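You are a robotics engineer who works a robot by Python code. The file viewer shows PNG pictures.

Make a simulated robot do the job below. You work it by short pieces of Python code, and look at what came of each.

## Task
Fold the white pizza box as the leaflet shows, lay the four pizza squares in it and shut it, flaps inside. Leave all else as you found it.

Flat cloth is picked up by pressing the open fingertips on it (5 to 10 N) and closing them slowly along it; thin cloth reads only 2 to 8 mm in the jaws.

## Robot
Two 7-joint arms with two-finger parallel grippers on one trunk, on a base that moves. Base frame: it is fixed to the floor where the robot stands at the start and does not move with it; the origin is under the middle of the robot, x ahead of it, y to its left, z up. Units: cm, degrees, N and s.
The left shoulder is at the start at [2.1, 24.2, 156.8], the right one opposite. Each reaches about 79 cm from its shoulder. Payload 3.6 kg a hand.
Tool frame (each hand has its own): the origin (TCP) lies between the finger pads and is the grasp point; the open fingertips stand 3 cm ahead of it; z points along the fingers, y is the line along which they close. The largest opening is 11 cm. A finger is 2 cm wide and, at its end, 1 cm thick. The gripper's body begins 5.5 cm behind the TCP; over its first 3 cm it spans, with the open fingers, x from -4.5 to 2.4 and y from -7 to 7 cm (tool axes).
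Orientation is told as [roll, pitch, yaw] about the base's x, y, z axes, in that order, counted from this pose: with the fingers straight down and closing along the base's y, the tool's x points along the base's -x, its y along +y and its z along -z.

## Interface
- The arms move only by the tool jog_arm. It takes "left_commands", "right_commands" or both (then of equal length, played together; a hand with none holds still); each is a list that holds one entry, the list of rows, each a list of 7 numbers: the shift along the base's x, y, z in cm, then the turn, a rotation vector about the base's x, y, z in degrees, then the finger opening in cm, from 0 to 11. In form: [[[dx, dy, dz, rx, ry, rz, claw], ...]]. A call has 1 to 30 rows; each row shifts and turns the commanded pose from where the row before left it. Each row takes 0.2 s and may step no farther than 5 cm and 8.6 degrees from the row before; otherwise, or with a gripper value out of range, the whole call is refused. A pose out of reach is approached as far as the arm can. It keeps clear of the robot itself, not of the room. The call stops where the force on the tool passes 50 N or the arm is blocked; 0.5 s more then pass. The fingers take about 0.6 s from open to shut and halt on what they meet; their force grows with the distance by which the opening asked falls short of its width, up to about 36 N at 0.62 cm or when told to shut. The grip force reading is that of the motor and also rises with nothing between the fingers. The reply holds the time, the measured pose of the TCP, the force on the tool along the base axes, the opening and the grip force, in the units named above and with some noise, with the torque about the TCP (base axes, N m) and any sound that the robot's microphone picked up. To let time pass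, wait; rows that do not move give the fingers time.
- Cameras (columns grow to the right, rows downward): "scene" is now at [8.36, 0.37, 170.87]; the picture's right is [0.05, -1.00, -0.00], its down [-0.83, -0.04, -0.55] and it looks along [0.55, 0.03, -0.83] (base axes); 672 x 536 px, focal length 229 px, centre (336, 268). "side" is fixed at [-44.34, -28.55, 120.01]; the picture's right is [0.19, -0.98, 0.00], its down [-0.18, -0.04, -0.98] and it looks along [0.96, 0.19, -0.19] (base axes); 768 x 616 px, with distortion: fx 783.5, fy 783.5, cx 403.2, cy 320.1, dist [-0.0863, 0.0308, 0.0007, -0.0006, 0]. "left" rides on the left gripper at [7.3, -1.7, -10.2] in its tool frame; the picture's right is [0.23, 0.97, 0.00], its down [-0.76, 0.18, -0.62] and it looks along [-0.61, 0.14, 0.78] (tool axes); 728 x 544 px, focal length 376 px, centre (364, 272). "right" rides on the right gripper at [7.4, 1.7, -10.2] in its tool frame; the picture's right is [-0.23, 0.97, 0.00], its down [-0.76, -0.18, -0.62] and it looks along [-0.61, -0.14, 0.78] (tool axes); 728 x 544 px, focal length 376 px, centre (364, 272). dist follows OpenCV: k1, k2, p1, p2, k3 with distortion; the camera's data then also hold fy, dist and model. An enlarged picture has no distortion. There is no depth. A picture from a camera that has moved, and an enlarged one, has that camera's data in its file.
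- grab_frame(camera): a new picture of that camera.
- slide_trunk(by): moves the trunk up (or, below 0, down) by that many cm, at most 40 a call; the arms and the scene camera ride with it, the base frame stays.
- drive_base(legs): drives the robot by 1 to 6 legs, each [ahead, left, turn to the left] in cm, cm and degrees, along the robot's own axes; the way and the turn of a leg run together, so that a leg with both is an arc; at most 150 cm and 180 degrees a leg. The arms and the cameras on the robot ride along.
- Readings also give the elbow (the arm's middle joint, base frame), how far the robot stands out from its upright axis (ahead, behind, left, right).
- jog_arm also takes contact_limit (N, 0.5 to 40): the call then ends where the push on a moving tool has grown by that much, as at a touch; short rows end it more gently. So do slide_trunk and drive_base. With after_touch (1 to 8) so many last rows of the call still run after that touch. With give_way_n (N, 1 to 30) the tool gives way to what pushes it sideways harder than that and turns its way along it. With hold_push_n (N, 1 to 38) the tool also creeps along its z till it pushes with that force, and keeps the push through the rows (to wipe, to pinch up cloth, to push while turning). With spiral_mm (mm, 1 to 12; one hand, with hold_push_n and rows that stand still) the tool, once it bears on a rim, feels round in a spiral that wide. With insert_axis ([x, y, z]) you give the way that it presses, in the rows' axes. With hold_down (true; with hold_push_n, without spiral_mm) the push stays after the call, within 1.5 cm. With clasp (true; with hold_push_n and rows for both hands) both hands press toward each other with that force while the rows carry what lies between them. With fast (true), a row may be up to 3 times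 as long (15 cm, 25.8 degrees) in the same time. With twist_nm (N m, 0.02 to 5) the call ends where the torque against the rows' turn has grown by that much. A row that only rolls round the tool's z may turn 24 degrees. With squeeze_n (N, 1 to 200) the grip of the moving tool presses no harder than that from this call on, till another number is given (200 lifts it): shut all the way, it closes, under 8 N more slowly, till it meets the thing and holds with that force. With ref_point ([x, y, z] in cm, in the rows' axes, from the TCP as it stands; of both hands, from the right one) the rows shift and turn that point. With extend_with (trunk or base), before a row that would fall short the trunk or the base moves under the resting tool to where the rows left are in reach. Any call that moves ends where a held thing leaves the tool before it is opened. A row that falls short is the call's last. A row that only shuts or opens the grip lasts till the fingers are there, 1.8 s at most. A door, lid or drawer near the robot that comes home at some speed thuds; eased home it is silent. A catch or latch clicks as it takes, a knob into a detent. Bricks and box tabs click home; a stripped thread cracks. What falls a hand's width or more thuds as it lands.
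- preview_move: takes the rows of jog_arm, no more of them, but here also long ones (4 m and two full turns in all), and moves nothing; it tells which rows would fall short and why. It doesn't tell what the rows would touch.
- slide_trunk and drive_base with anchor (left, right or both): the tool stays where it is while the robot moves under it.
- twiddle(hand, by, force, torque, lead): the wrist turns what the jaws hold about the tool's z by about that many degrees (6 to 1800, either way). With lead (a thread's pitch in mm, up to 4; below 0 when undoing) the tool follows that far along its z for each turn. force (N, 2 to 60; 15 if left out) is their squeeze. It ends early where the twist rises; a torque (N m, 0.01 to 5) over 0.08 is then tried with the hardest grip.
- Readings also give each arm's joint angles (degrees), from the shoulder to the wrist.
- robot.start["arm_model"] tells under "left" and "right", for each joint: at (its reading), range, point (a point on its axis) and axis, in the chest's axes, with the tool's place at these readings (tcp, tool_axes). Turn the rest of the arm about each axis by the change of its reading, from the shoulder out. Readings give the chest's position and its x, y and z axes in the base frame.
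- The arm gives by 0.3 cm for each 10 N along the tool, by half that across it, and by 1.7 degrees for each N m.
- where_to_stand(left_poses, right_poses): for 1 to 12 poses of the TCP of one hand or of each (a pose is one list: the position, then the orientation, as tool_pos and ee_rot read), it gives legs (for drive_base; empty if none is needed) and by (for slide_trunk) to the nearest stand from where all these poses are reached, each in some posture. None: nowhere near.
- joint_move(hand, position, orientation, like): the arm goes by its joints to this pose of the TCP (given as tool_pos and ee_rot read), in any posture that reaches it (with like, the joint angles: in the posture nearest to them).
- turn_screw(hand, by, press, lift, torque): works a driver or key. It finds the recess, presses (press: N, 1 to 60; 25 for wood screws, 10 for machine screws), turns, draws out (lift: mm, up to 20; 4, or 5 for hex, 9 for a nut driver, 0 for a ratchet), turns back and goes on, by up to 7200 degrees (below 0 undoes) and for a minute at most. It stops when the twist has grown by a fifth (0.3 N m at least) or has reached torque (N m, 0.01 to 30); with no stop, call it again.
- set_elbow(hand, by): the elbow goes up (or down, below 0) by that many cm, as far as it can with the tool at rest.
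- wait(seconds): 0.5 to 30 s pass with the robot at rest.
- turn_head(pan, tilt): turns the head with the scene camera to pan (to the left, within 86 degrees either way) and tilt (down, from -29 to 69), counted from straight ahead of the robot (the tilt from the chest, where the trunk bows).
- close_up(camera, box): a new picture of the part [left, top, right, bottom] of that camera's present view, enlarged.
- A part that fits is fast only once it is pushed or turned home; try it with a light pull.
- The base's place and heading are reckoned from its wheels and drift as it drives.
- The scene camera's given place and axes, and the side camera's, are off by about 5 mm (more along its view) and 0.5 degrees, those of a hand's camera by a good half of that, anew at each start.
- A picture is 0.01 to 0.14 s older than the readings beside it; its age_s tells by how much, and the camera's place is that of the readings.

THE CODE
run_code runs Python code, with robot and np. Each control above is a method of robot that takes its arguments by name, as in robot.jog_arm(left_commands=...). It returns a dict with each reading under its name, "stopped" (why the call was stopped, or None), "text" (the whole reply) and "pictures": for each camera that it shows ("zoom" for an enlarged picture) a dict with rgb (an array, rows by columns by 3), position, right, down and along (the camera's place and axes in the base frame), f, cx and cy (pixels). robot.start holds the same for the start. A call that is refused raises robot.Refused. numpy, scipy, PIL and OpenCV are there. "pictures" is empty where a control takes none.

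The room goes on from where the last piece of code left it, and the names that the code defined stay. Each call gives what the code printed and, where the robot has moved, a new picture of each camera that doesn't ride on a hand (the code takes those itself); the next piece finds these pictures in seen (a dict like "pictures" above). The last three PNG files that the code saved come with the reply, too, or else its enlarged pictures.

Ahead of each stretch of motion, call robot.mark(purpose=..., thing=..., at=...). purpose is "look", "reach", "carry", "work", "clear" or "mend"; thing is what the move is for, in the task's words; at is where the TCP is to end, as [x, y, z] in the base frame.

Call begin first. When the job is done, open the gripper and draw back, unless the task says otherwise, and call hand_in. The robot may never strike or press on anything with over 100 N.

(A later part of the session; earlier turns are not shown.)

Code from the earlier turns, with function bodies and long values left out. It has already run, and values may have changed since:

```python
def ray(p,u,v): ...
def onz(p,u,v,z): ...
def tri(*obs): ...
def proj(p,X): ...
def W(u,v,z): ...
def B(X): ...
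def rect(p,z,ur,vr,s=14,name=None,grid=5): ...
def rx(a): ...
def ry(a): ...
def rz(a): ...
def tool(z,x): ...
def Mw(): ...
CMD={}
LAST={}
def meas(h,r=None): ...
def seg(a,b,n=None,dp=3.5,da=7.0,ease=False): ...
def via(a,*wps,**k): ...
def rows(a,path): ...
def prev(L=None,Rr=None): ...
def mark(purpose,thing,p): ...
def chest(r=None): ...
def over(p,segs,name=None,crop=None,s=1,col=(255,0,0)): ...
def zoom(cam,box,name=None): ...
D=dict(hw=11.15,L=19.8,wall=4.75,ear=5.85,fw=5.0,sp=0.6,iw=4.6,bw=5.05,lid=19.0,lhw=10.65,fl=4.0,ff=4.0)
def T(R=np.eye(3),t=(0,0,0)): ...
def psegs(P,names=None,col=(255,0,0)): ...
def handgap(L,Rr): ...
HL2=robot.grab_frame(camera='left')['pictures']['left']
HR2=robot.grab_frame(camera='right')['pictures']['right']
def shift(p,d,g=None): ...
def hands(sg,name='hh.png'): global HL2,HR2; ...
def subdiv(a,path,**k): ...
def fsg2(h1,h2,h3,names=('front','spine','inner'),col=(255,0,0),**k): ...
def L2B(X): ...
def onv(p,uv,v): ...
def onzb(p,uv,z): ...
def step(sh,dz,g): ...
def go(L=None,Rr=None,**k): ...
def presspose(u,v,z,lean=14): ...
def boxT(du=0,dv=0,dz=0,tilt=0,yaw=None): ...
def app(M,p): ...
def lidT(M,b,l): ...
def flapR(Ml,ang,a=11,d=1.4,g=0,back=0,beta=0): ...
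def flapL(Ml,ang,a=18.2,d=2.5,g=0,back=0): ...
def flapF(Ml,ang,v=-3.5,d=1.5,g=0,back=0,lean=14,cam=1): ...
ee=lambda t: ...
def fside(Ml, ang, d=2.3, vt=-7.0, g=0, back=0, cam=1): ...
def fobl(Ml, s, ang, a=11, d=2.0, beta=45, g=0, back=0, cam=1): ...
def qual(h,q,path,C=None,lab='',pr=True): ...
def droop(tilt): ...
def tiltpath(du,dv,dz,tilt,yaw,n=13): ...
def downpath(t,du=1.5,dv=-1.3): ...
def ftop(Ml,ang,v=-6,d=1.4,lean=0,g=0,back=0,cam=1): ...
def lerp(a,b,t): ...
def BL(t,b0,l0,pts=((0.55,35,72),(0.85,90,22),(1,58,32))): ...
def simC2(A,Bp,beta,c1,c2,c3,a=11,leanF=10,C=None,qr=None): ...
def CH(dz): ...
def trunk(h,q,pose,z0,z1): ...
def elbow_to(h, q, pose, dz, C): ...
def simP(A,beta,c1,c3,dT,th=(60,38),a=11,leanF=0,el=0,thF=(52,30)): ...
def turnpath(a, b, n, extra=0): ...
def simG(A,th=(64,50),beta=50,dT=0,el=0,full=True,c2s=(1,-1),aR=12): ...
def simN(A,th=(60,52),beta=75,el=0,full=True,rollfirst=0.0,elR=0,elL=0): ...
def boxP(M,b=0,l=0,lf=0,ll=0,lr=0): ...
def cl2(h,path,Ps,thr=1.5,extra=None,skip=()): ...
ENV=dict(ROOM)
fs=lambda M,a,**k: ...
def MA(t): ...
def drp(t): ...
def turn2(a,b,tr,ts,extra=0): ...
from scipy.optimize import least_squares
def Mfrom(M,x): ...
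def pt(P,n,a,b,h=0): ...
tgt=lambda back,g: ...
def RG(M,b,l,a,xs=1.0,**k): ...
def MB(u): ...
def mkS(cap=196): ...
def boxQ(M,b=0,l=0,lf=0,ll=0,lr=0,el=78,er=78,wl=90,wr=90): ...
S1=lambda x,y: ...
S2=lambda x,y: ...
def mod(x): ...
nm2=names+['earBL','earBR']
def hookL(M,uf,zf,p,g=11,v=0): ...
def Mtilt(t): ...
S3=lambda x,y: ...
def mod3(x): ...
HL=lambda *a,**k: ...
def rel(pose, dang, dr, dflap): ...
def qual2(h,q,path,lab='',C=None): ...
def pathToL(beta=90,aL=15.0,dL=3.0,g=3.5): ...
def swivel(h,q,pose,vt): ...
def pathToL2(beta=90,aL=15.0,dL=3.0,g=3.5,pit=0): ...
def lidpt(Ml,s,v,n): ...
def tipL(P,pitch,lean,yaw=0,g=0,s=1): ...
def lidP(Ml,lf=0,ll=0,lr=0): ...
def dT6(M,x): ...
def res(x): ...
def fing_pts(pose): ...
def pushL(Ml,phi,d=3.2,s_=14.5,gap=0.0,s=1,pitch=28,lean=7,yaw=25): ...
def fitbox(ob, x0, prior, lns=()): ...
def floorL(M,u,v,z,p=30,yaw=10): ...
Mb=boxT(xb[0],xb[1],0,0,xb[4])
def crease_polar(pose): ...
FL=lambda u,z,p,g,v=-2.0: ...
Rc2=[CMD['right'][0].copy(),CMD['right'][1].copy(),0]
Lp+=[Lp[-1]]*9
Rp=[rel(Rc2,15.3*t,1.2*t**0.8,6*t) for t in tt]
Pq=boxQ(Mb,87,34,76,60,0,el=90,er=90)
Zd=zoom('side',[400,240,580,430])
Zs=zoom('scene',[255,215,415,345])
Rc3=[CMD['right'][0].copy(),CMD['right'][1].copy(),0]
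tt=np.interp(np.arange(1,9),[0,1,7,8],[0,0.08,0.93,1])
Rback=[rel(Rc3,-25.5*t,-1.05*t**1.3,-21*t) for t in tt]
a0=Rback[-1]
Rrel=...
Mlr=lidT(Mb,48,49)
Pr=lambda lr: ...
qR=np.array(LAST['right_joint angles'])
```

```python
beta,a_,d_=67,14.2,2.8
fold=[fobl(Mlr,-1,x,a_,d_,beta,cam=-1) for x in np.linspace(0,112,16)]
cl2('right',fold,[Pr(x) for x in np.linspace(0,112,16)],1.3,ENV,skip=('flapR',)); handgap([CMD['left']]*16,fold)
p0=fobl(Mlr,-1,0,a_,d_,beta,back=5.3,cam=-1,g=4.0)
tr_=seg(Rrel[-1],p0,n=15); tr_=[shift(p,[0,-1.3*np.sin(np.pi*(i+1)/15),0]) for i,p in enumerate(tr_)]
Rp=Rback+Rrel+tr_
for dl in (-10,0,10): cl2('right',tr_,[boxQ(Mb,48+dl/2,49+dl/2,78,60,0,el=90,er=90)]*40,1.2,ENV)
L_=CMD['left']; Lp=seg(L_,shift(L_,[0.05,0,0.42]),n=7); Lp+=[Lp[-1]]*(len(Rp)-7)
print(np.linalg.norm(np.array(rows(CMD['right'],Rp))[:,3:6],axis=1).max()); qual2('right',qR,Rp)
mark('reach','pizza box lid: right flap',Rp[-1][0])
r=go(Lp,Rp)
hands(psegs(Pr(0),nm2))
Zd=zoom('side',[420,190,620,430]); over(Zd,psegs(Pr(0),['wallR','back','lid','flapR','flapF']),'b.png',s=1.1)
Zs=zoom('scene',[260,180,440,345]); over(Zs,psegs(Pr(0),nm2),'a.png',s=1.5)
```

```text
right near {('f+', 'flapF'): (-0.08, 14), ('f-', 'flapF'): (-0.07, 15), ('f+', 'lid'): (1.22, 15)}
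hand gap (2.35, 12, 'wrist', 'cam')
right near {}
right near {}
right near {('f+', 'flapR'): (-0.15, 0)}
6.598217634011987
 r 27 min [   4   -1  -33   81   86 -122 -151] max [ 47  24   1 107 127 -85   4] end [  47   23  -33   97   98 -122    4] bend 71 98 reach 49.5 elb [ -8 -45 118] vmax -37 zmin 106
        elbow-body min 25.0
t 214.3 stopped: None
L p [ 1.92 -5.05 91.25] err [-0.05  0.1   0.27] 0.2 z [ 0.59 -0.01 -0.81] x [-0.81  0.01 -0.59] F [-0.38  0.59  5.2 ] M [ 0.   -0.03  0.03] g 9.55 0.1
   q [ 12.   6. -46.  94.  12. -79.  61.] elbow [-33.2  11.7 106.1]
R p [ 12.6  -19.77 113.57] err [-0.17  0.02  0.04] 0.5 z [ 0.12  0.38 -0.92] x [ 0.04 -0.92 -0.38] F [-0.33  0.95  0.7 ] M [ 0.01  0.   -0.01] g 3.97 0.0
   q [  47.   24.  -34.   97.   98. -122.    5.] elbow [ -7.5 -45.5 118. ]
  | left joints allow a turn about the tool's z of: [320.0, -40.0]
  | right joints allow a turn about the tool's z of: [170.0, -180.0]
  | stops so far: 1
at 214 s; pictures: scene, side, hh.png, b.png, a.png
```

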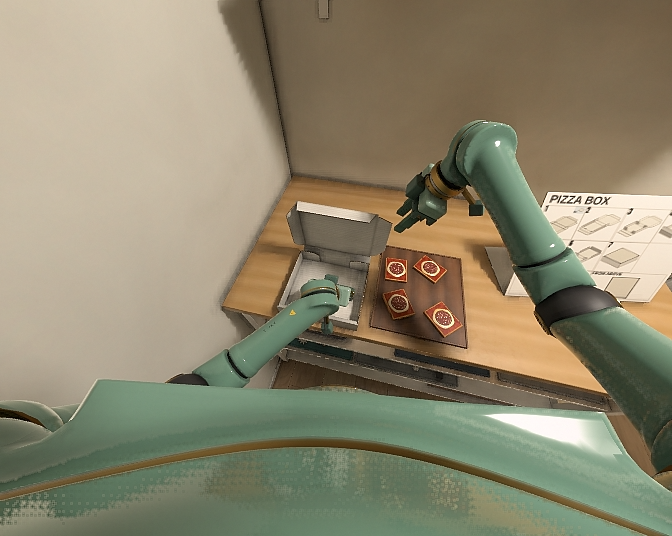

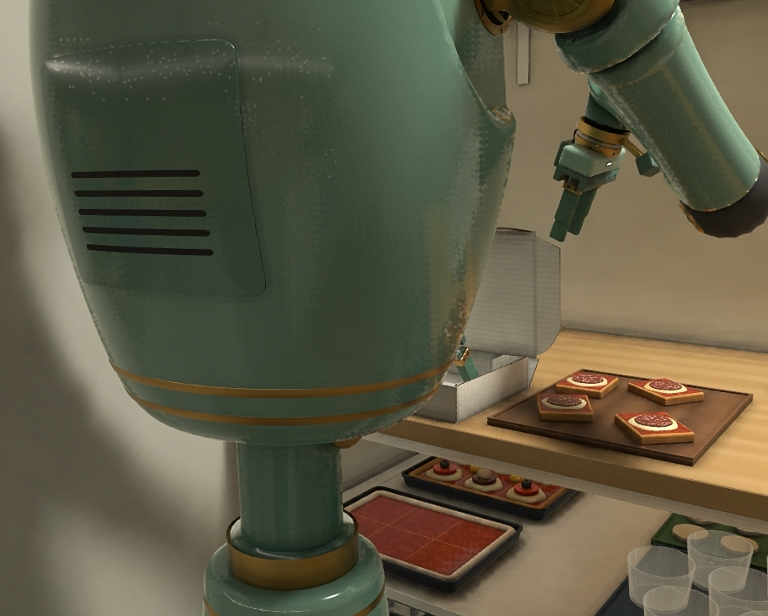

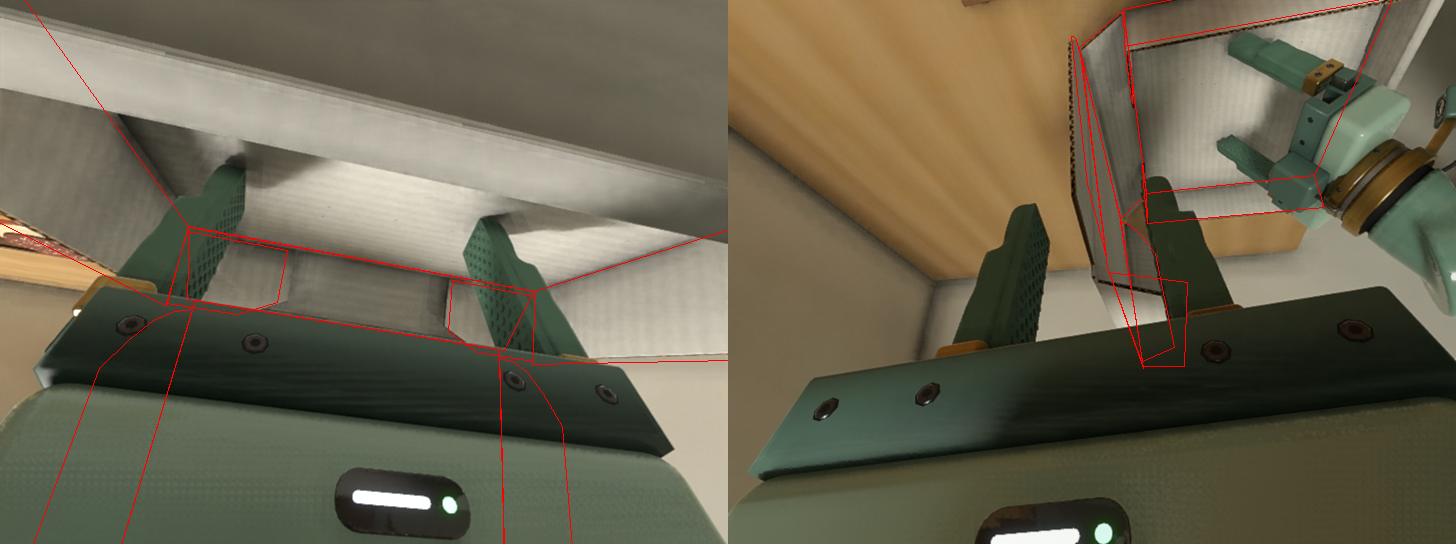

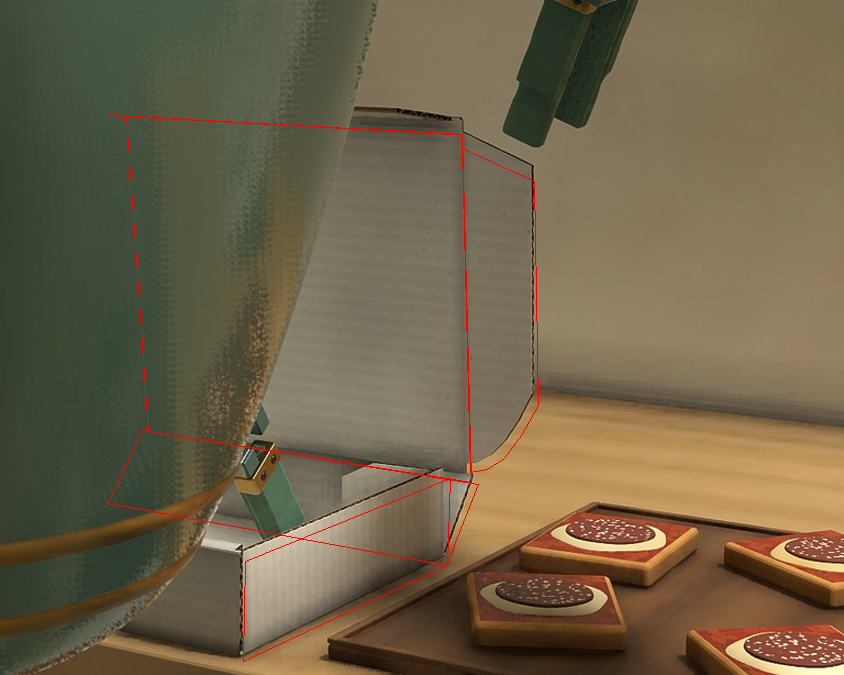

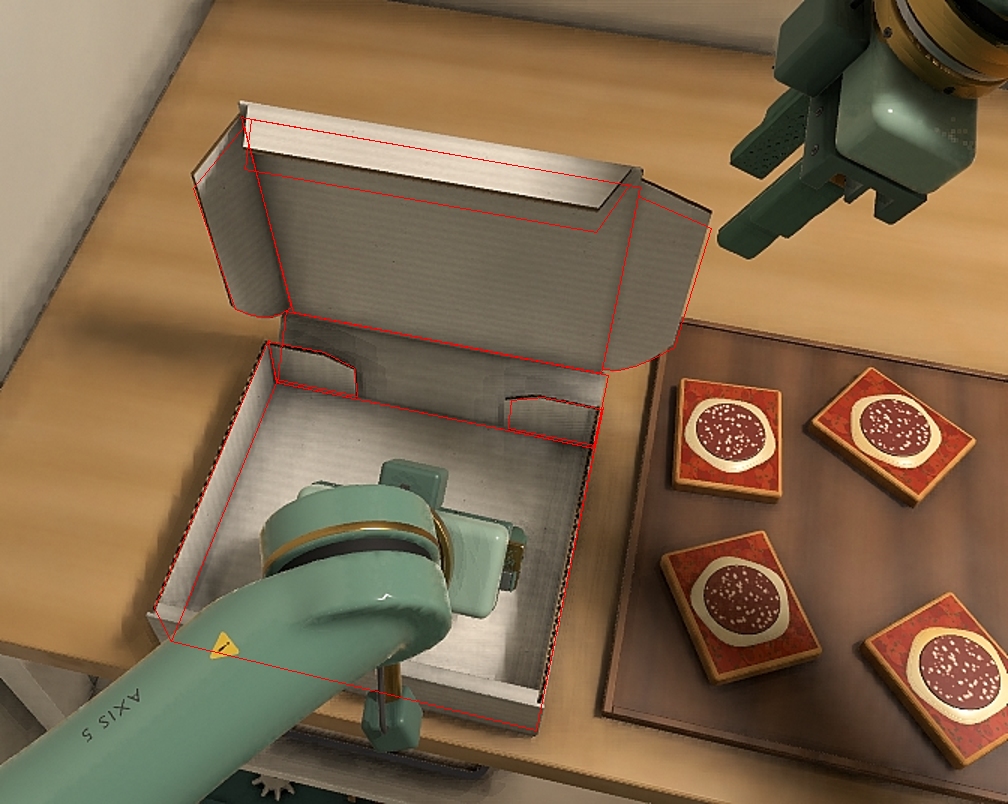

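```python
Zp3=zoom('scene',[365,240,475,350]); rect(Zp3,90.7,(-8,26),(-46,-14),s=26,name='p.png')
Zr=zoom('right',[290,0,590,330]); over(Zr,psegs(Pr(0),nm2),'c.png',s=1.3)
def fitbox2(ob,x0,prior):
    # x: du,dv,dz,tilt,yaw,roll,b,l,lf,ll,lr,extra lid length
    def modl(x):
        P=boxQ(boxT(*x[:5])@T(rx(x[5])),*x[6:11],el=90,er=90); sh=T(np.eye(3),P['lid'][0][:3,0]*x[11])
        return {n:((sh@m,p) if n in('lid','flapL','flapR','flapF') else (m,p)) for n,(m,p) in P.items()}
    def res(x):
        P=modl(x); return np.concatenate([(proj(c_,W(*pt(P,n,a,b)))-np.array(px)/sc)/sg for c_,sc,n,a,b,px,sg in ob]+[(x-np.array(x0))/np.array(prior)])
    f=least_squares(res,x0); print('fit',f.x.round(2)); print(' res',f.fun.round(1)); return f.x,modl(f.x)
ob=[(Zs,1.5,n,a,b,px,2) for n,a,b,px in (('flapL',16.8,4,(193,175)),('flapL',4.9,4,(231,303)),('flapF',4,9,(244,148)),('flapF',4,-9,(598,209)),('lid',19,10.65,(239,102)),('lid',19,-10.65,(641,169)),('flapR',16.8,-4,(711,211)),('flapR',4.9,-4,(675,343)),('back',5.05,-11.1,(609,375)),('wallL',19.8,4.75,(267,343)),('wallR',19.8,-4.75,(600,409)),('front',-5,-11.3,(543,709)),('front',-5,11.3,(148,614)),('earBL',5.85,3.55,(355,368)),('earBR',5.85,-3.55,(506,398)))]
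ob+=[(HR2,1,'flapR',16.8,-4,(1073-728,195),2),(HR2,1,'flapR',18.3,0,(1096-728,272),4),(HR2,1,'wallR',19.8,-4.75,(1130-728,51),2),(HR2,1,'back',5.05,-11.1,(1080-728,50),3),(HL2,1,'earBL',5.85,.3,(450,278),3),(HL2,1,'earBR',5.85,-.3,(289,251),3)]
xb,Pb=fitbox2(ob,[0.8,-1.8,0,0,-0.8,0,48,47,75,60,0,0.3],[3,3,0.1,0.3,5,0.3,20,20,20,30,2,0.5])
over(Zs,psegs(Pb,nm2),'a.png',s=1.5)
```

```text
fit [ 0.48 -1.79  0.03  0.31 -0.6  -0.22 45.33 48.7  75.65 59.5  -0.38  0.36]
 res [-0.2 -0.6  0.5  0.4  0.2 -0.  -0.3 -0.   0.9  0.4 -0.1  0.2  0.2  0.2 -0.3 -0.7 -0.7  0.3 -0.7  0.   0.3  0.2  0.4 -1.4 -0.  -0.9 -1.1  1.   1.
  1.4  0.5  0.8 -0.5 -1.3 -0.8 -1.3  0.5 -0.4  1.8  1.3 -0.1  0.2 -0.1  0.   0.3  1.   0.  -0.7 -0.1  0.1  0.  -0.  -0.2  0.1]
at 214 s; pictures: p.png, c.png, a.png
```

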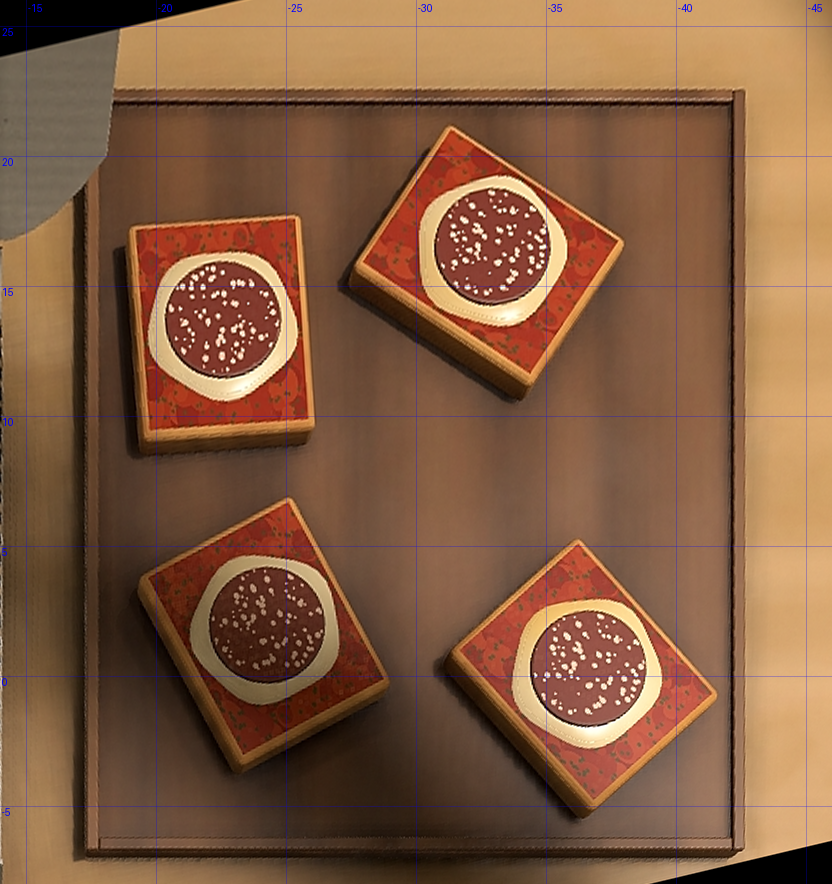

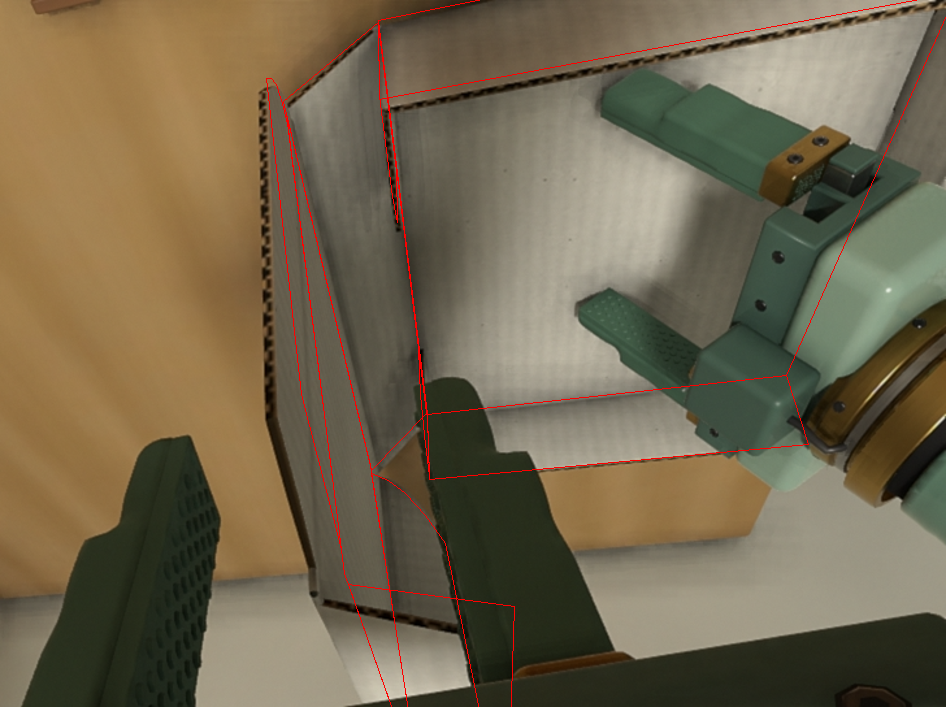

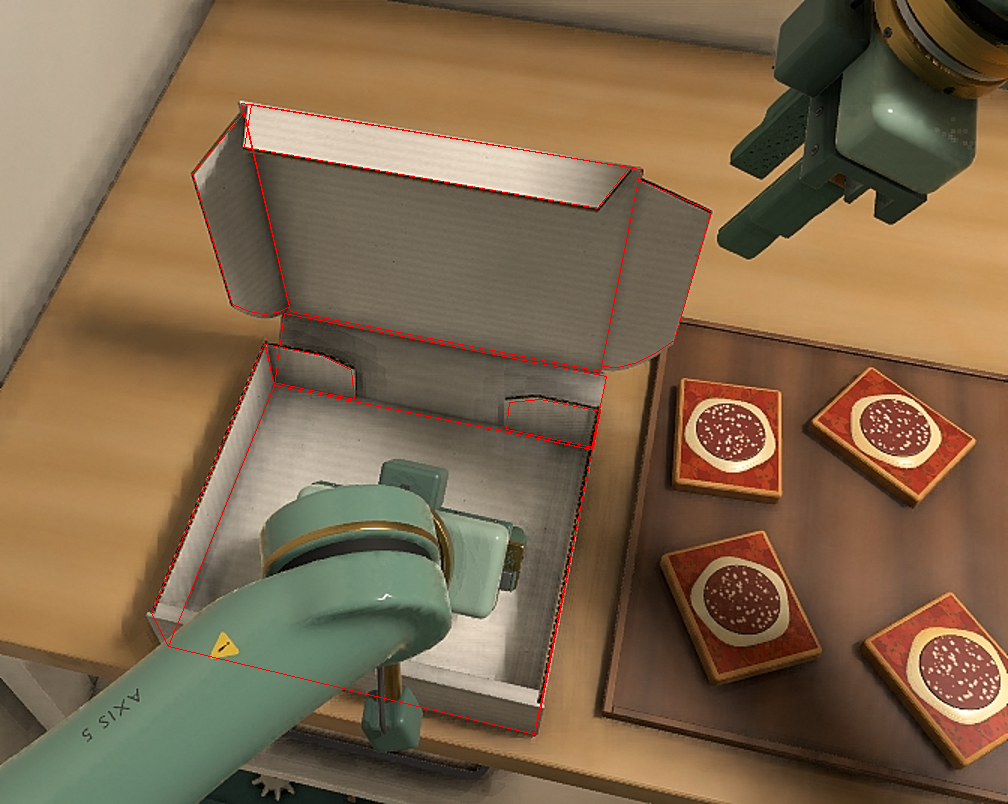

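```python
Mlf=Pb['lid'][0]; Mb=boxT(xb[0],xb[1],0,0,xb[4])
def PbR(lr):
    P=dict(Pb); P['flapR']=(Mlf@T(np.eye(3),(0,0,.15))@T(rx(-lr),(0,-D['lhw'],0))@T(np.eye(3),(0,0,-.15)),Pb['flapR'][1]); return P
def pinR(ang,a,d,beta,g=0,back=0):
    zt=np.array([-np.sin(np.radians(beta)),np.cos(np.radians(beta)),0]); xt=-np.array([np.cos(np.radians(beta)),np.sin(np.radians(beta)),0])
    return app(PbR(ang)['flapR'][0],[np.array([a,-d,0])-(3+back)*zt,tool(zt,xt),g])
qR=np.array(LAST['right_joint angles'])
for beta,a_,d_,top in ((64,14.0,2.8,115),(60,13.8,2.6,117)):
    F=np.linspace(0,top,16); fold=[pinR(x,a_,d_,beta) for x in F]
    cl2('right',fold,[PbR(x) for x in F],1.0,ENV,skip=('flapR',)); handgap([CMD['left']]*16,fold)
    ap=via(CMD['right'],pinR(0,a_,d_,beta,back=3.5,g=3),fold[0])
    for el in (0,4):
        qual2('right',elbow_to('right',qR,CMD['right'],el,chest()),ap+fold,lab='el%d'%el)
```

```text
right near {('f+', 'flapF'): (0.11, 15), ('f-', 'flapF'): (0.39, 15)}
hand gap (2.55, 12, 'wrist', 'cam')
el0 r 19 min [  30  -15  -35   87   27 -138   -6] max [  46   21  -30  107   97 -111  111] end [  31  -15  -30   90   27 -138  111] bend 91 107 reach 47.4 elb [-17 -26 112] vmax -26 zmin 110
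        elbow-body min 24.9
el4 r 19 min [  39   -4  -51   87   52 -147   -7] max [ 54  30 -43 107 101 -97 132] end [  39   -4  -43   90   52 -147  132] bend 81 112 reach 47.4 elb [-12 -31 113] vmax -31 zmin 113
        elbow-body min 31.2
right near {('f+', 'flapF'): (0.09, 15), ('f-', 'flapF'): (0.7, 15), ('body', 'flapF'): (0.79, 15)}
hand gap (1.8, 12, 'wrist', 'cam')
el0 r 20 min [  25  -18  -32   88   12 -130  -10] max [  45   23  -28  109   97 -107  105] end [  28  -18  -28   90   12 -130  105] bend 88 103 reach 47.4 elb [-19 -25 112] vmax -25 zmin 109
        elbow-body min 22.6
el4 r 20 min [  34   -9  -47   87   34 -141  -11] max [ 53  31 -39 109 100 -93 123] end [  34   -9  -39   89   34 -141  123] bend 77 109 reach 47.4 elb [-15 -29 112] vmax -29 zmin 111
        elbow-body min 27.8
at 214 s; pictures: none, as the robot has not moved
```

```python
beta,a_,d_=63,14.0,2.8; eR=np.array([-0.15,0.0,0.0])
ap=[pinR(0,a_,d_,beta,back=b_,g=g_) for b_,g_ in ((4.6,3.6),(3.2,3.0),(1.7,2.4),(0.5,1.8),(0,1.2),(0,0),(0,0))]
F=np.interp(np.arange(1,18),[0,1,16,17],[0,4,110,114]); fold=[pinR(x,a_,d_,beta) for x in F]
Rp=[shift(p,-eR) for p in ap+fold+[fold[-1]]*5]
L_=CMD['left']; Lp=seg(L_,shift(L_,[0,0,-0.15]),n=3); Lp+=[Lp[-1]]*(len(Rp)-3)
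print(np.linalg.norm(np.array(rows(CMD['right'],Rp))[:,3:6],axis=1).max()); cl2('right',subdiv(CMD['right'],Rp[:4],n=2),[Pb]*30,0.7,ENV); prev(Lp,Rp)
mark('work','pizza box lid: fold the right flap',Rp[-1][0])
r=go(Lp,Rp)
hands(psegs(PbR(114),nm2))
Zs=zoom('scene',[260,160,440,345]); over(Zs,psegs(PbR(114),nm2),'a.png',s=1.5)
```

```text
7.066666666666684
right near {('f+', 'flapR'): (0.61, 7)}
preview: 29 every row is in reach
t 220.7 stopped: None
L p [ 1.87 -5.1  91.21] err [-0.1   0.05  0.38] 0.5 z [ 0.59 -0.01 -0.8 ] x [-0.8   0.01 -0.59] F [-1.01 -0.91  9.1 ] M [ 0.06 -0.1  -0.07] g 9.55 0.0
   q [ 12.   7. -46.  93.  12. -78.  61.] elbow [-32.9  11.6 106.5]
R p [ 10.24 -12.09 108.58] err [-0.04 -0.1   0.02] 0.6 z [ 0.48 -0.19 -0.86] x [-0.78  0.36 -0.52] F [ 0.2 -0.9  0.9] M [ 0.18 -0.04  0.12] g 0.23 36.3
   q [  32.  -11.  -34.   92.   32. -139.  114.] elbow [-15.8 -28.  111.9]
  | left joints allow a turn about the tool's z of: [320.0, -40.0]
  | right joints allow a turn about the tool's z of: [10.0, -320.0]
  | stops so far: 1
at 221 s; pictures: scene, side, hh.png, a.png
```

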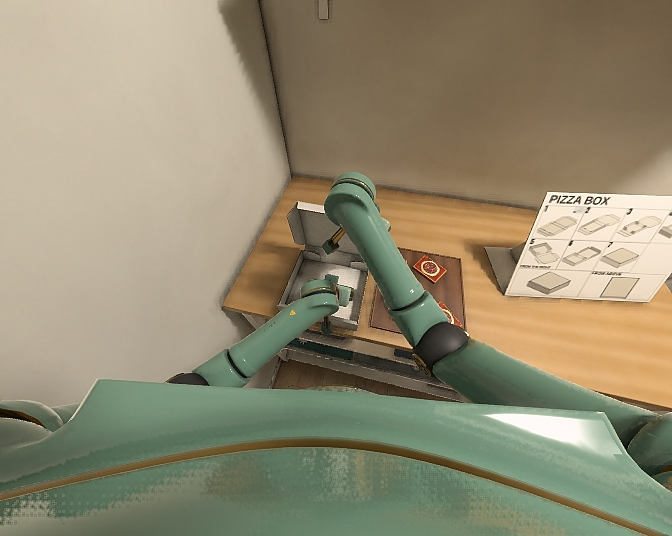

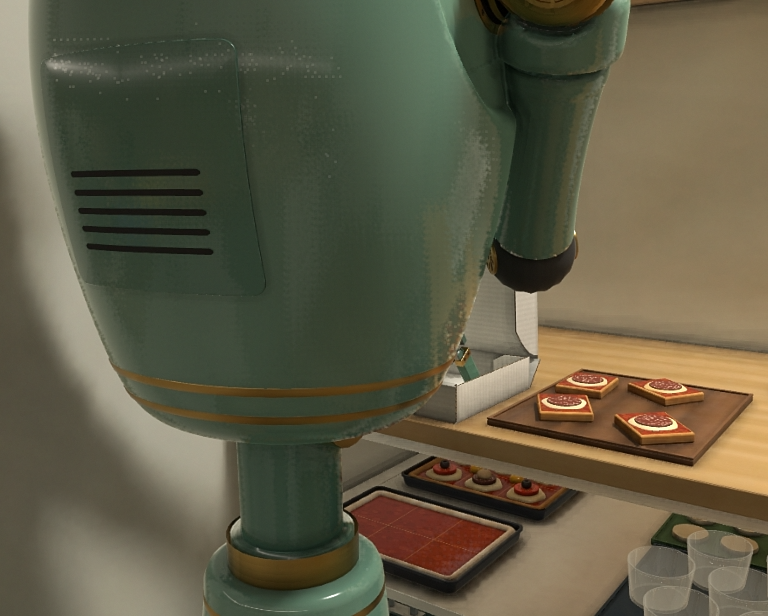

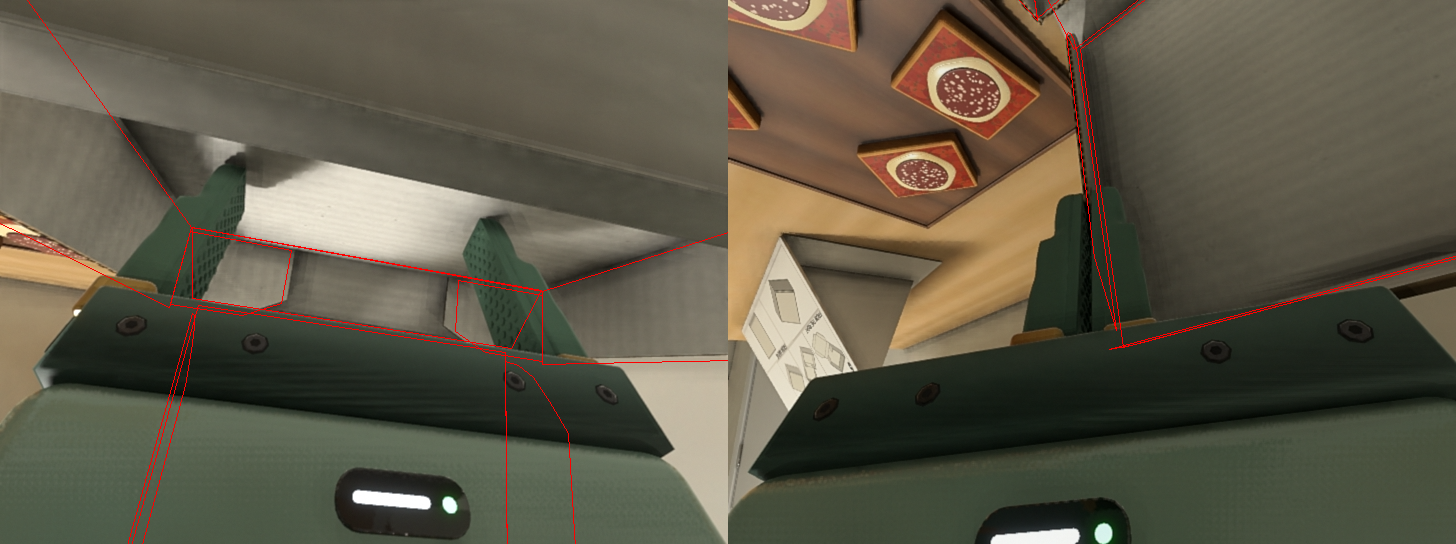

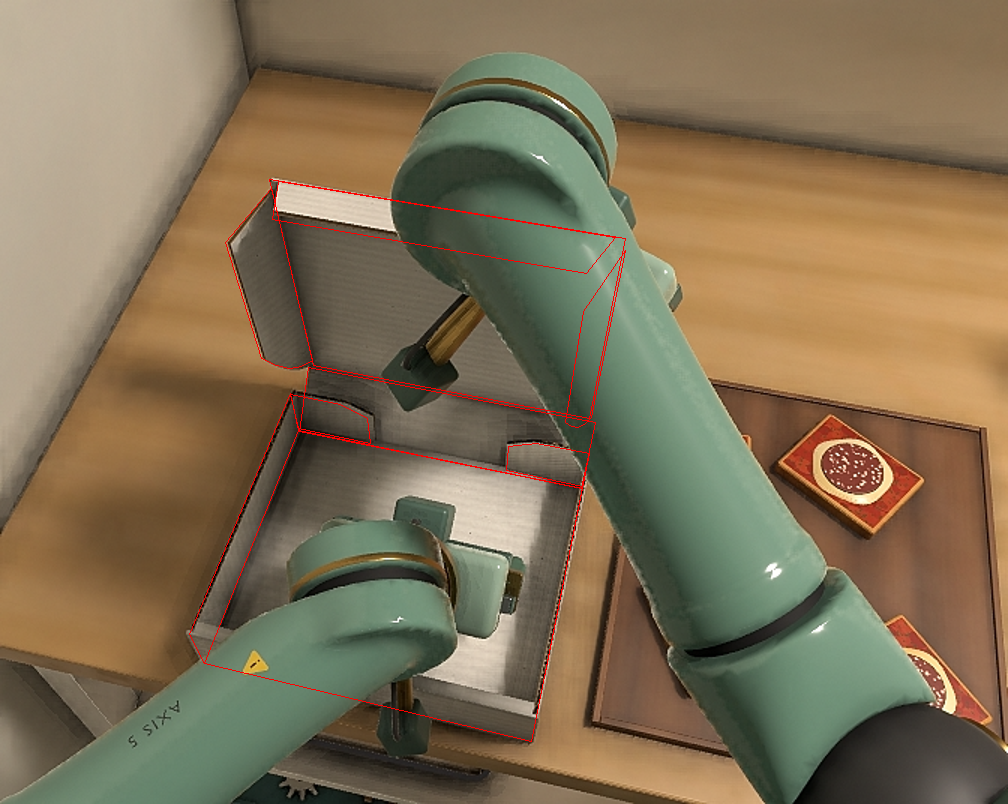

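```python
Zr=zoom('right',[110,0,370,240]); over(Zr,[],'a.png',s=1.5)
Zd=zoom('side',[480,350,760,470]); over(Zd,[],'b.png',s=1.6)
over(Zp3,[],'c.png',s=1.6)
```

```text
at 221 s; pictures: a.png, b.png, c.png
```

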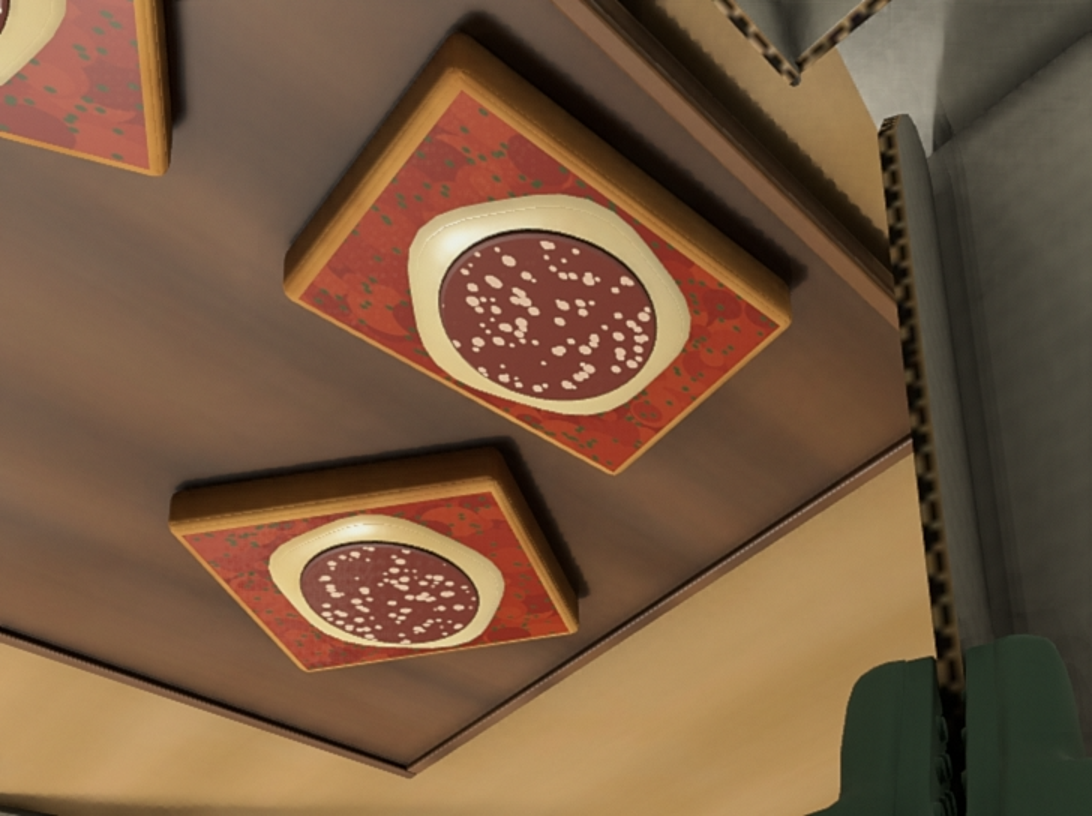

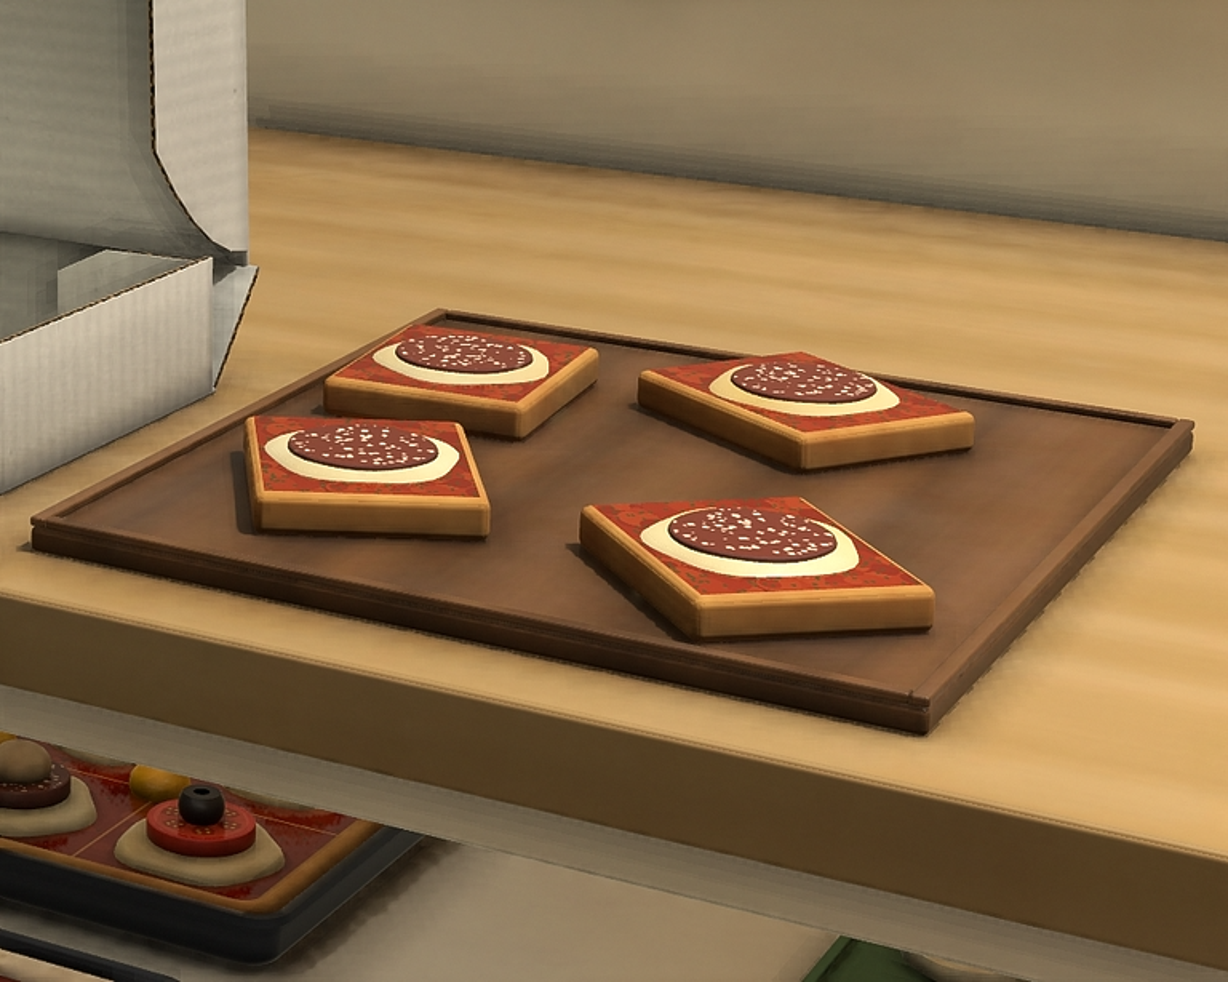

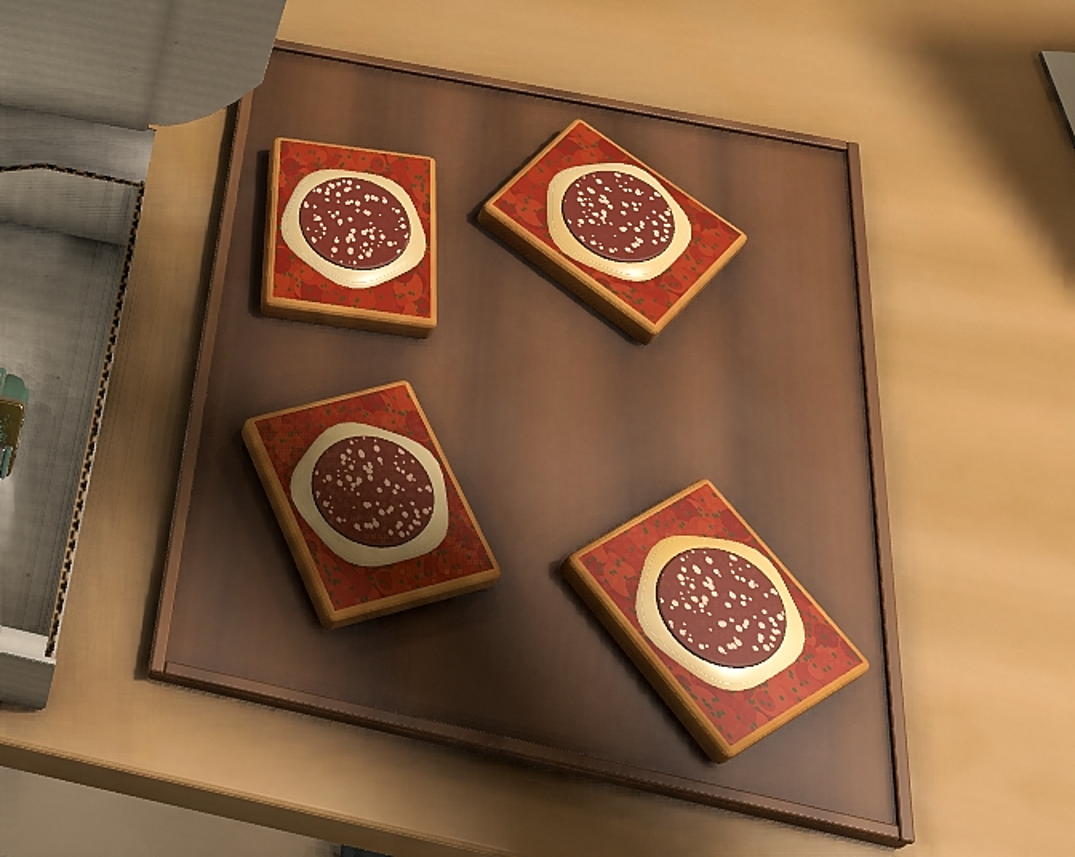

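```python
SC={'A':[(281,141),(431,160),(429,317),(273,296)],'B':[(581,125),(740,237),(653,325),(490,206)],'C':[(404,385),(492,568),(335,610),(255,422)],'D':[(706,485),(863,663),(730,747),(577,556)]}
RC={'A':[(780,324),(614,470),(300,299),(463,91)],'B':[(570,631),(309,668),(182,535),(492,490)]}
for k_ in 'AB':
    for a,b in zip(SC[k_],RC[k_]):
        X,e=tri((Zp3,a[0]/1.6,a[1]/1.6),(Zr,b[0]/1.5,b[1]/1.5)); print(k_,B(X).round(2),e,'| R on 89.9',B(onz(Zr,b[0]/1.5,b[1]/1.5,89.9)).round(2),'S',B(onz(Zp3,a[0]/1.6,a[1]/1.6,89.9)).round(2))
X,e=tri((Zp3,859/1.6,143/1.6),(Zr,411/1.5,777/1.5)); print('rim corner',B(X).round(2),e)
def vert(cam,top,bot,z0):
    Xb=onz(cam,*bot,z0); o,d=ray(cam,*top); t=np.linalg.norm((Xb-o)[:2])/np.linalg.norm(d[:2]); return (o+d*t)[2]-z0
print('pizza D thick',vert(Zd,(700/1.6,594/1.6),(699/1.6,641/1.6),88.6),'board+rim',vert(Zd,(928/1.6,697/1.6),(927/1.6,734/1.6),87.9),'board',vert(Zd,(928/1.6,708/1.6),(927/1.6,734/1.6),87.9))
for px in ((611,20),(900,300)): print('rim inner',B(onz(Zr,(px[0]-45)/1.5,(px[1]-5)/1.5,89.0)).round(2))
```

```text
A [ 17.66 -19.31  90.07] [0.04, 0.04] | R on 89.9 [ 17.84 -19.43  89.9 ] S [ 17.74 -19.33  89.9 ]
A [ 18.17 -25.54  90.  ] [0.04, 0.04] | R on 89.9 [ 18.3  -25.65  89.9 ] S [ 18.2  -25.56  89.9 ]
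A [ 10.29 -25.93  90.25] [0.06, 0.06] | R on 89.9 [ 10.5  -26.27  89.9 ] S [ 10.45 -25.98  89.9 ]
A [  9.91 -19.86  90.12] [0.05, 0.05] | R on 89.9 [ 10.05 -20.02  89.9 ] S [ 10.   -19.86  89.9 ]
B [ 21.59 -31.63  90.01] [0.12, 0.12] | R on 89.9 [ 21.84 -31.81  89.9 ] S [ 21.52 -31.64  89.9 ]
B [ 17.23 -38.03  90.05] [0.12, 0.12] | R on 89.9 [ 17.49 -38.34  89.9 ] S [ 17.2  -38.06  89.9 ]
B [ 12.04 -34.54  90.19] [0.1, 0.1] | R on 89.9 [ 12.29 -34.97  89.9 ] S [ 12.12 -34.6   89.9 ]
B [ 16.34 -28.04  90.15] [0.1, 0.1] | R on 89.9 [ 16.63 -28.34  89.9 ] S [ 16.4  -28.08  89.9 ]
rim corner [ 24.13 -43.55  88.97] [0.05, 0.05]
pizza D thick 1.331571588032034 board+rim 0.9971412979690513 board 0.7021127906083251
rim inner [ 10.78 -18.01  89.  ]
rim inner [ 19.09 -18.1   89.  ]
at 221 s; pictures: none, as the robot has not moved
```

```python
PZ={}
for k_,px in SC.items():
    c4=np.array([B(onz(Zp3,x/1.6,y/1.6,90.08)) for x,y in px]); d=(c4[0]-c4[3]+c4[1]-c4[2])/2 if k_=='A' else None
    e1=(c4[0]-c4[1]+c4[3]-c4[2])/2; e2=(c4[0]-c4[3]+c4[1]-c4[2])/2; lg,sh=(e1,e2) if np.linalg.norm(e1)>np.linalg.norm(e2) else (e2,e1)
    yaw=np.degrees(np.arctan2(lg[1],lg[0])); y2=np.degrees(np.arctan2(sh[1],sh[0])); y2=(y2-90-yaw+90)%180-90
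    PZ[k_]=(c4.mean(0),yaw+y2/2); print(k_,c4.mean(0).round(2),round(yaw,1),round(y2,1),np.linalg.norm(lg).round(2),np.linalg.norm(sh).round(2))
def gripP(c,yaw,p,zlow,g):
    # fingertips' lowest edge at zlow, pad patch centred on c
    z=np.array([np.sin(np.radians(p)),0,-np.cos(np.radians(p))]); R=rz(yaw)@tool(z,[-1,0,0])
    tip=np.array([c[0],c[1],zlow+np.sin(np.radians(p))])+rz(yaw)@[0.25,0,0]; return [tip-3*R[:,2],R,g]
def hinge(a,ax): return T(np.eye(3),(0,0,.15))@T(ax(a))@T(np.eye(3),(0,0,-.15))
def boxH(M,b,l,lf=76,ll=60,lr=58):
    P=boxQ(M,b,l,lf,ll,lr,el=90,er=90); tr=lambda *x:T(np.eye(3),x)
    Tb=M@tr(D['L'],0,0)@hinge(-b,ry); Tl=Tb@tr(D['bw'],0,0)@hinge(-l,ry)
    for n,m in (('back',Tb),('lid',Tl),('flapL',Tl@tr(0,D['lhw'],0)@hinge(ll,rx)),('flapR',Tl@tr(0,-D['lhw'],0)@hinge(-lr,rx)),('flapF',Tl@tr(D['lid'],0,0)@hinge(-lf,ry))): P[n]=(m,P[n][1])
    return P
def sidePush(P,s,s_=13,d=2.7,pitch=28,lean=14,yaw=20,gap=0):
    Tf=P['flapL' if s>0 else 'flapR'][0]; R=tipL([0,0,0],pitch,lean,yaw,s=s)[1]
    return [(Tf@[s_,s*d,-0.15-gap,1])[:3]-R@np.array([1,-s,3]),R,0]
BLs=[(45,49),(52,52),(59,55),(65,58),(69,62),(73,64),(77,68),(79,71),(81,76),(83,80)]
L_=CMD['left']; qL=np.array(LAST['left_joint angles']); P0=boxH(Mb,45,49)
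for pitch,lean,yaw in ((28,12,20),(30,14,28),(24,12,25)):
    w=sidePush(P0,1,pitch=pitch,lean=lean,yaw=yaw,gap=2.5)
    q=qual2('left',qL,via(L_,(L_[0]-7*L_[1][:,2],None,None),(w[0]+[-7,1,-3],w[1],0),w),lab='wait %d %d %d'%(pitch,lean,yaw))
    Ps=[boxH(Mb,b,l,76,99,99) for b,l in BLs]; cl=[sidePush(P,1,pitch=pitch,lean=lean,yaw=yaw) for P in Ps]
    q=qual2('left',q,cl,lab='carry'); cl2('left',cl,Ps,0.8,ENV)
qR=np.array(LAST['right_joint angles'])
ret=[pinR(x,a_,d_,beta) for x in np.linspace(114,58,9)]+[pinR(58,a_,d_,beta,back=5)]
q=qual2('right',qR,ret,lab='ret'); last=ret[-1]
SPOT={'B':(14.7,4.1,25),'A':(14.7,-4.9,18),'D':(6.0,4.1,22),'C':(6.0,-4.9,18)}
for k_,(u,v,p) in SPOT.items():
    pk=gripP(PZ[k_][0],PZ[k_][1],p,88.9,7.6); pl=gripP((Mb@[u,v,0,1])[:3],xb[4],p,88.5,7.4)
    q=qual2('right',q,via(last,shift(pk,[0,0,8]),pk,shift(pk,[0,0,8]),shift(pl,[0,0,8]),pl,shift(pl,[0,0,7])),lab=k_); last=shift(pl,[0,0,7])
    cl2('right',[pk,shift(pk,[0,0,4]),shift(pk,[0,0,8]),shift(pl,[0,0,8]),shift(pl,[0,0,4]),pl],[P0]*6,1.5,skip=('base',)); handgap([w,w],[pl,shift(pl,[0,0,8])])
cr=[sidePush(P,-1,pitch=24,lean=15,yaw=15) for P in Ps]; q=qual2('right',q,via(last,cr[0])+cr,lab='carry'); handgap(cl,cr)
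```

```text
A [ 13.97 -22.65  90.08] 3.5 0.7 7.73 6.17
B [ 16.67 -33.04  90.08] 56.4 -0.9 7.75 6.17
C [  2.16 -24.33  90.08] 28.1 0.3 7.75 6.12
D [  0.46 -36.75  90.08] 41.8 -0.5 7.85 6.15
wait 28 12 20 l 12 min [   6    7  -45   89   14 -110   61] max [ 34  14  -9 112  63 -85  64] end [  34   10  -12   89   61 -109   63] bend 71 90 reach 47.0 elb [-23  17 112] vmax 18 zmin 106
        elbow-body min 26.8
carry l 10 min [   3    7  -14   95   50 -115   61] max [ 31  14 -13 115  61 -96  71] end [  3  14 -13 112  50 -96  61] bend 79 93 reach 44.9 elb [-38  16 107] vmax 16 zmin 107
        elbow-body min 31.6
left near {('f-', 'flapL'): (-0.13, 9), ('f-', 'lid'): (0.18, 9)}
wait 30 14 28 l 12 min [   6    7  -45   90   14 -107   62] max [ 32  13  -6 113  62 -85  69] end [  32    9   -9   90   60 -106   69] bend 71 88 reach 46.5 elb [-23  17 112] vmax 18 zmin 106
        elbow-body min 26.8
carry l 10 min [   1    7  -12   97   50 -112   65] max [ 29  13 -10 115  60 -92  76] end [  1  13 -11 113  50 -92  65] bend 77 91 reach 44.3 elb [-39  15 106] vmax 16 zmin 106
        elbow-body min 30.7
left near {('f-', 'flapL'): (-0.05, 9), ('f-', 'lid'): (0.32, 9)}
wait 24 12 25 l 12 min [   6    6  -45   85   14 -118   62] max [ 36  10  -5 112  65 -85  69] end [  36    6   -8   85   62 -116   68] bend 71 96 reach 48.1 elb [-21  16 113] vmax 16 zmin 106
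        elbow-body min 26.8
carry l 10 min [   5    3  -11   92   53 -123   65] max [  33    9   -9  113   63 -104   77] end [   5    9  -10  110   53 -104   65] bend 86 99 reach 45.9 elb [-37  14 106] vmax 14 zmin 106
        elbow-body min 29.6
left near {('f-', 'flapL'): (-0.14, 9), ('f-', 'lid'): (0.22, 9)}
ret r 10 min [  32  -11  -40   91   32 -139   62] max [  36   17  -34  116   70 -114  115] end [  36   17  -37  116   70 -129   72] bend 93 108 reach 46.3 elb [-12 -42 113] vmax -28 zmin 111
        elbow-body min 26.5
B r 29 min [  26  -21  -50   49   17 -121  -14] max [ 36  34 -23 115  80 -80  91] end [  33  -20  -44   64   21 -105   91] bend 67 98 reach 57.1 elb [-18 -23 114] vmax -23 zmin 110
        elbow-body min 22.9
right near {}
hand gap (0.95, 1, 'cam', 'wrist')
A r 24 min [  26  -16  -41   71   23 -122   62] max [ 31   8 -21  91  46 -98  88] end [  26  -11  -35   83   32 -119   86] bend 81 98 reach 52.3 elb [-19 -29 110] vmax -25 zmin 110
        elbow-body min 23.9
right near {('body', 'flapR'): (0.87, 0), ('f-', 'wallR'): (1.0, 5)}
hand gap (9.67, 1, 'cam', 'wrist')
D r 32 min [  -9  -23  -51   67   15 -124   13] max [ 22  40  -7 127  71 -85  96] end [  19  -22  -46   79   18 -117   95] bend 71 99 reach 53.4 elb [-24 -23 111] vmax -23 zmin 106
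        elbow-body min 16.7
right near {}
hand gap (4.75, 1, 'cam', 'wrist')
C r 24 min [   6  -18  -44   87   21 -130   44] max [  17   17  -22  119   58 -101   90] end [  11  -13  -39   98   27 -127   90] bend 84 103 reach 47.5 elb [-26 -29 108] vmax -26 zmin 106
        elbow-body min 18.0
right near {('f-', 'wallR'): (1.0, 5)}
hand gap (10.68, 1, 'cam', 'wrist')
carry r 16 min [   0  -12  -35  101   27 -126   86] max [  24    1  -15  117   41 -102   89] end [   0    1  -29  114   27 -102   89] bend 84 101 reach 42.8 elb [-30 -37 106] vmax -29 zmin 106
        elbow-body min 19.7
hand gap (13.73, 0, 'cam', 'cam')
at 221 s; pictures: none, as the robot has not moved
```

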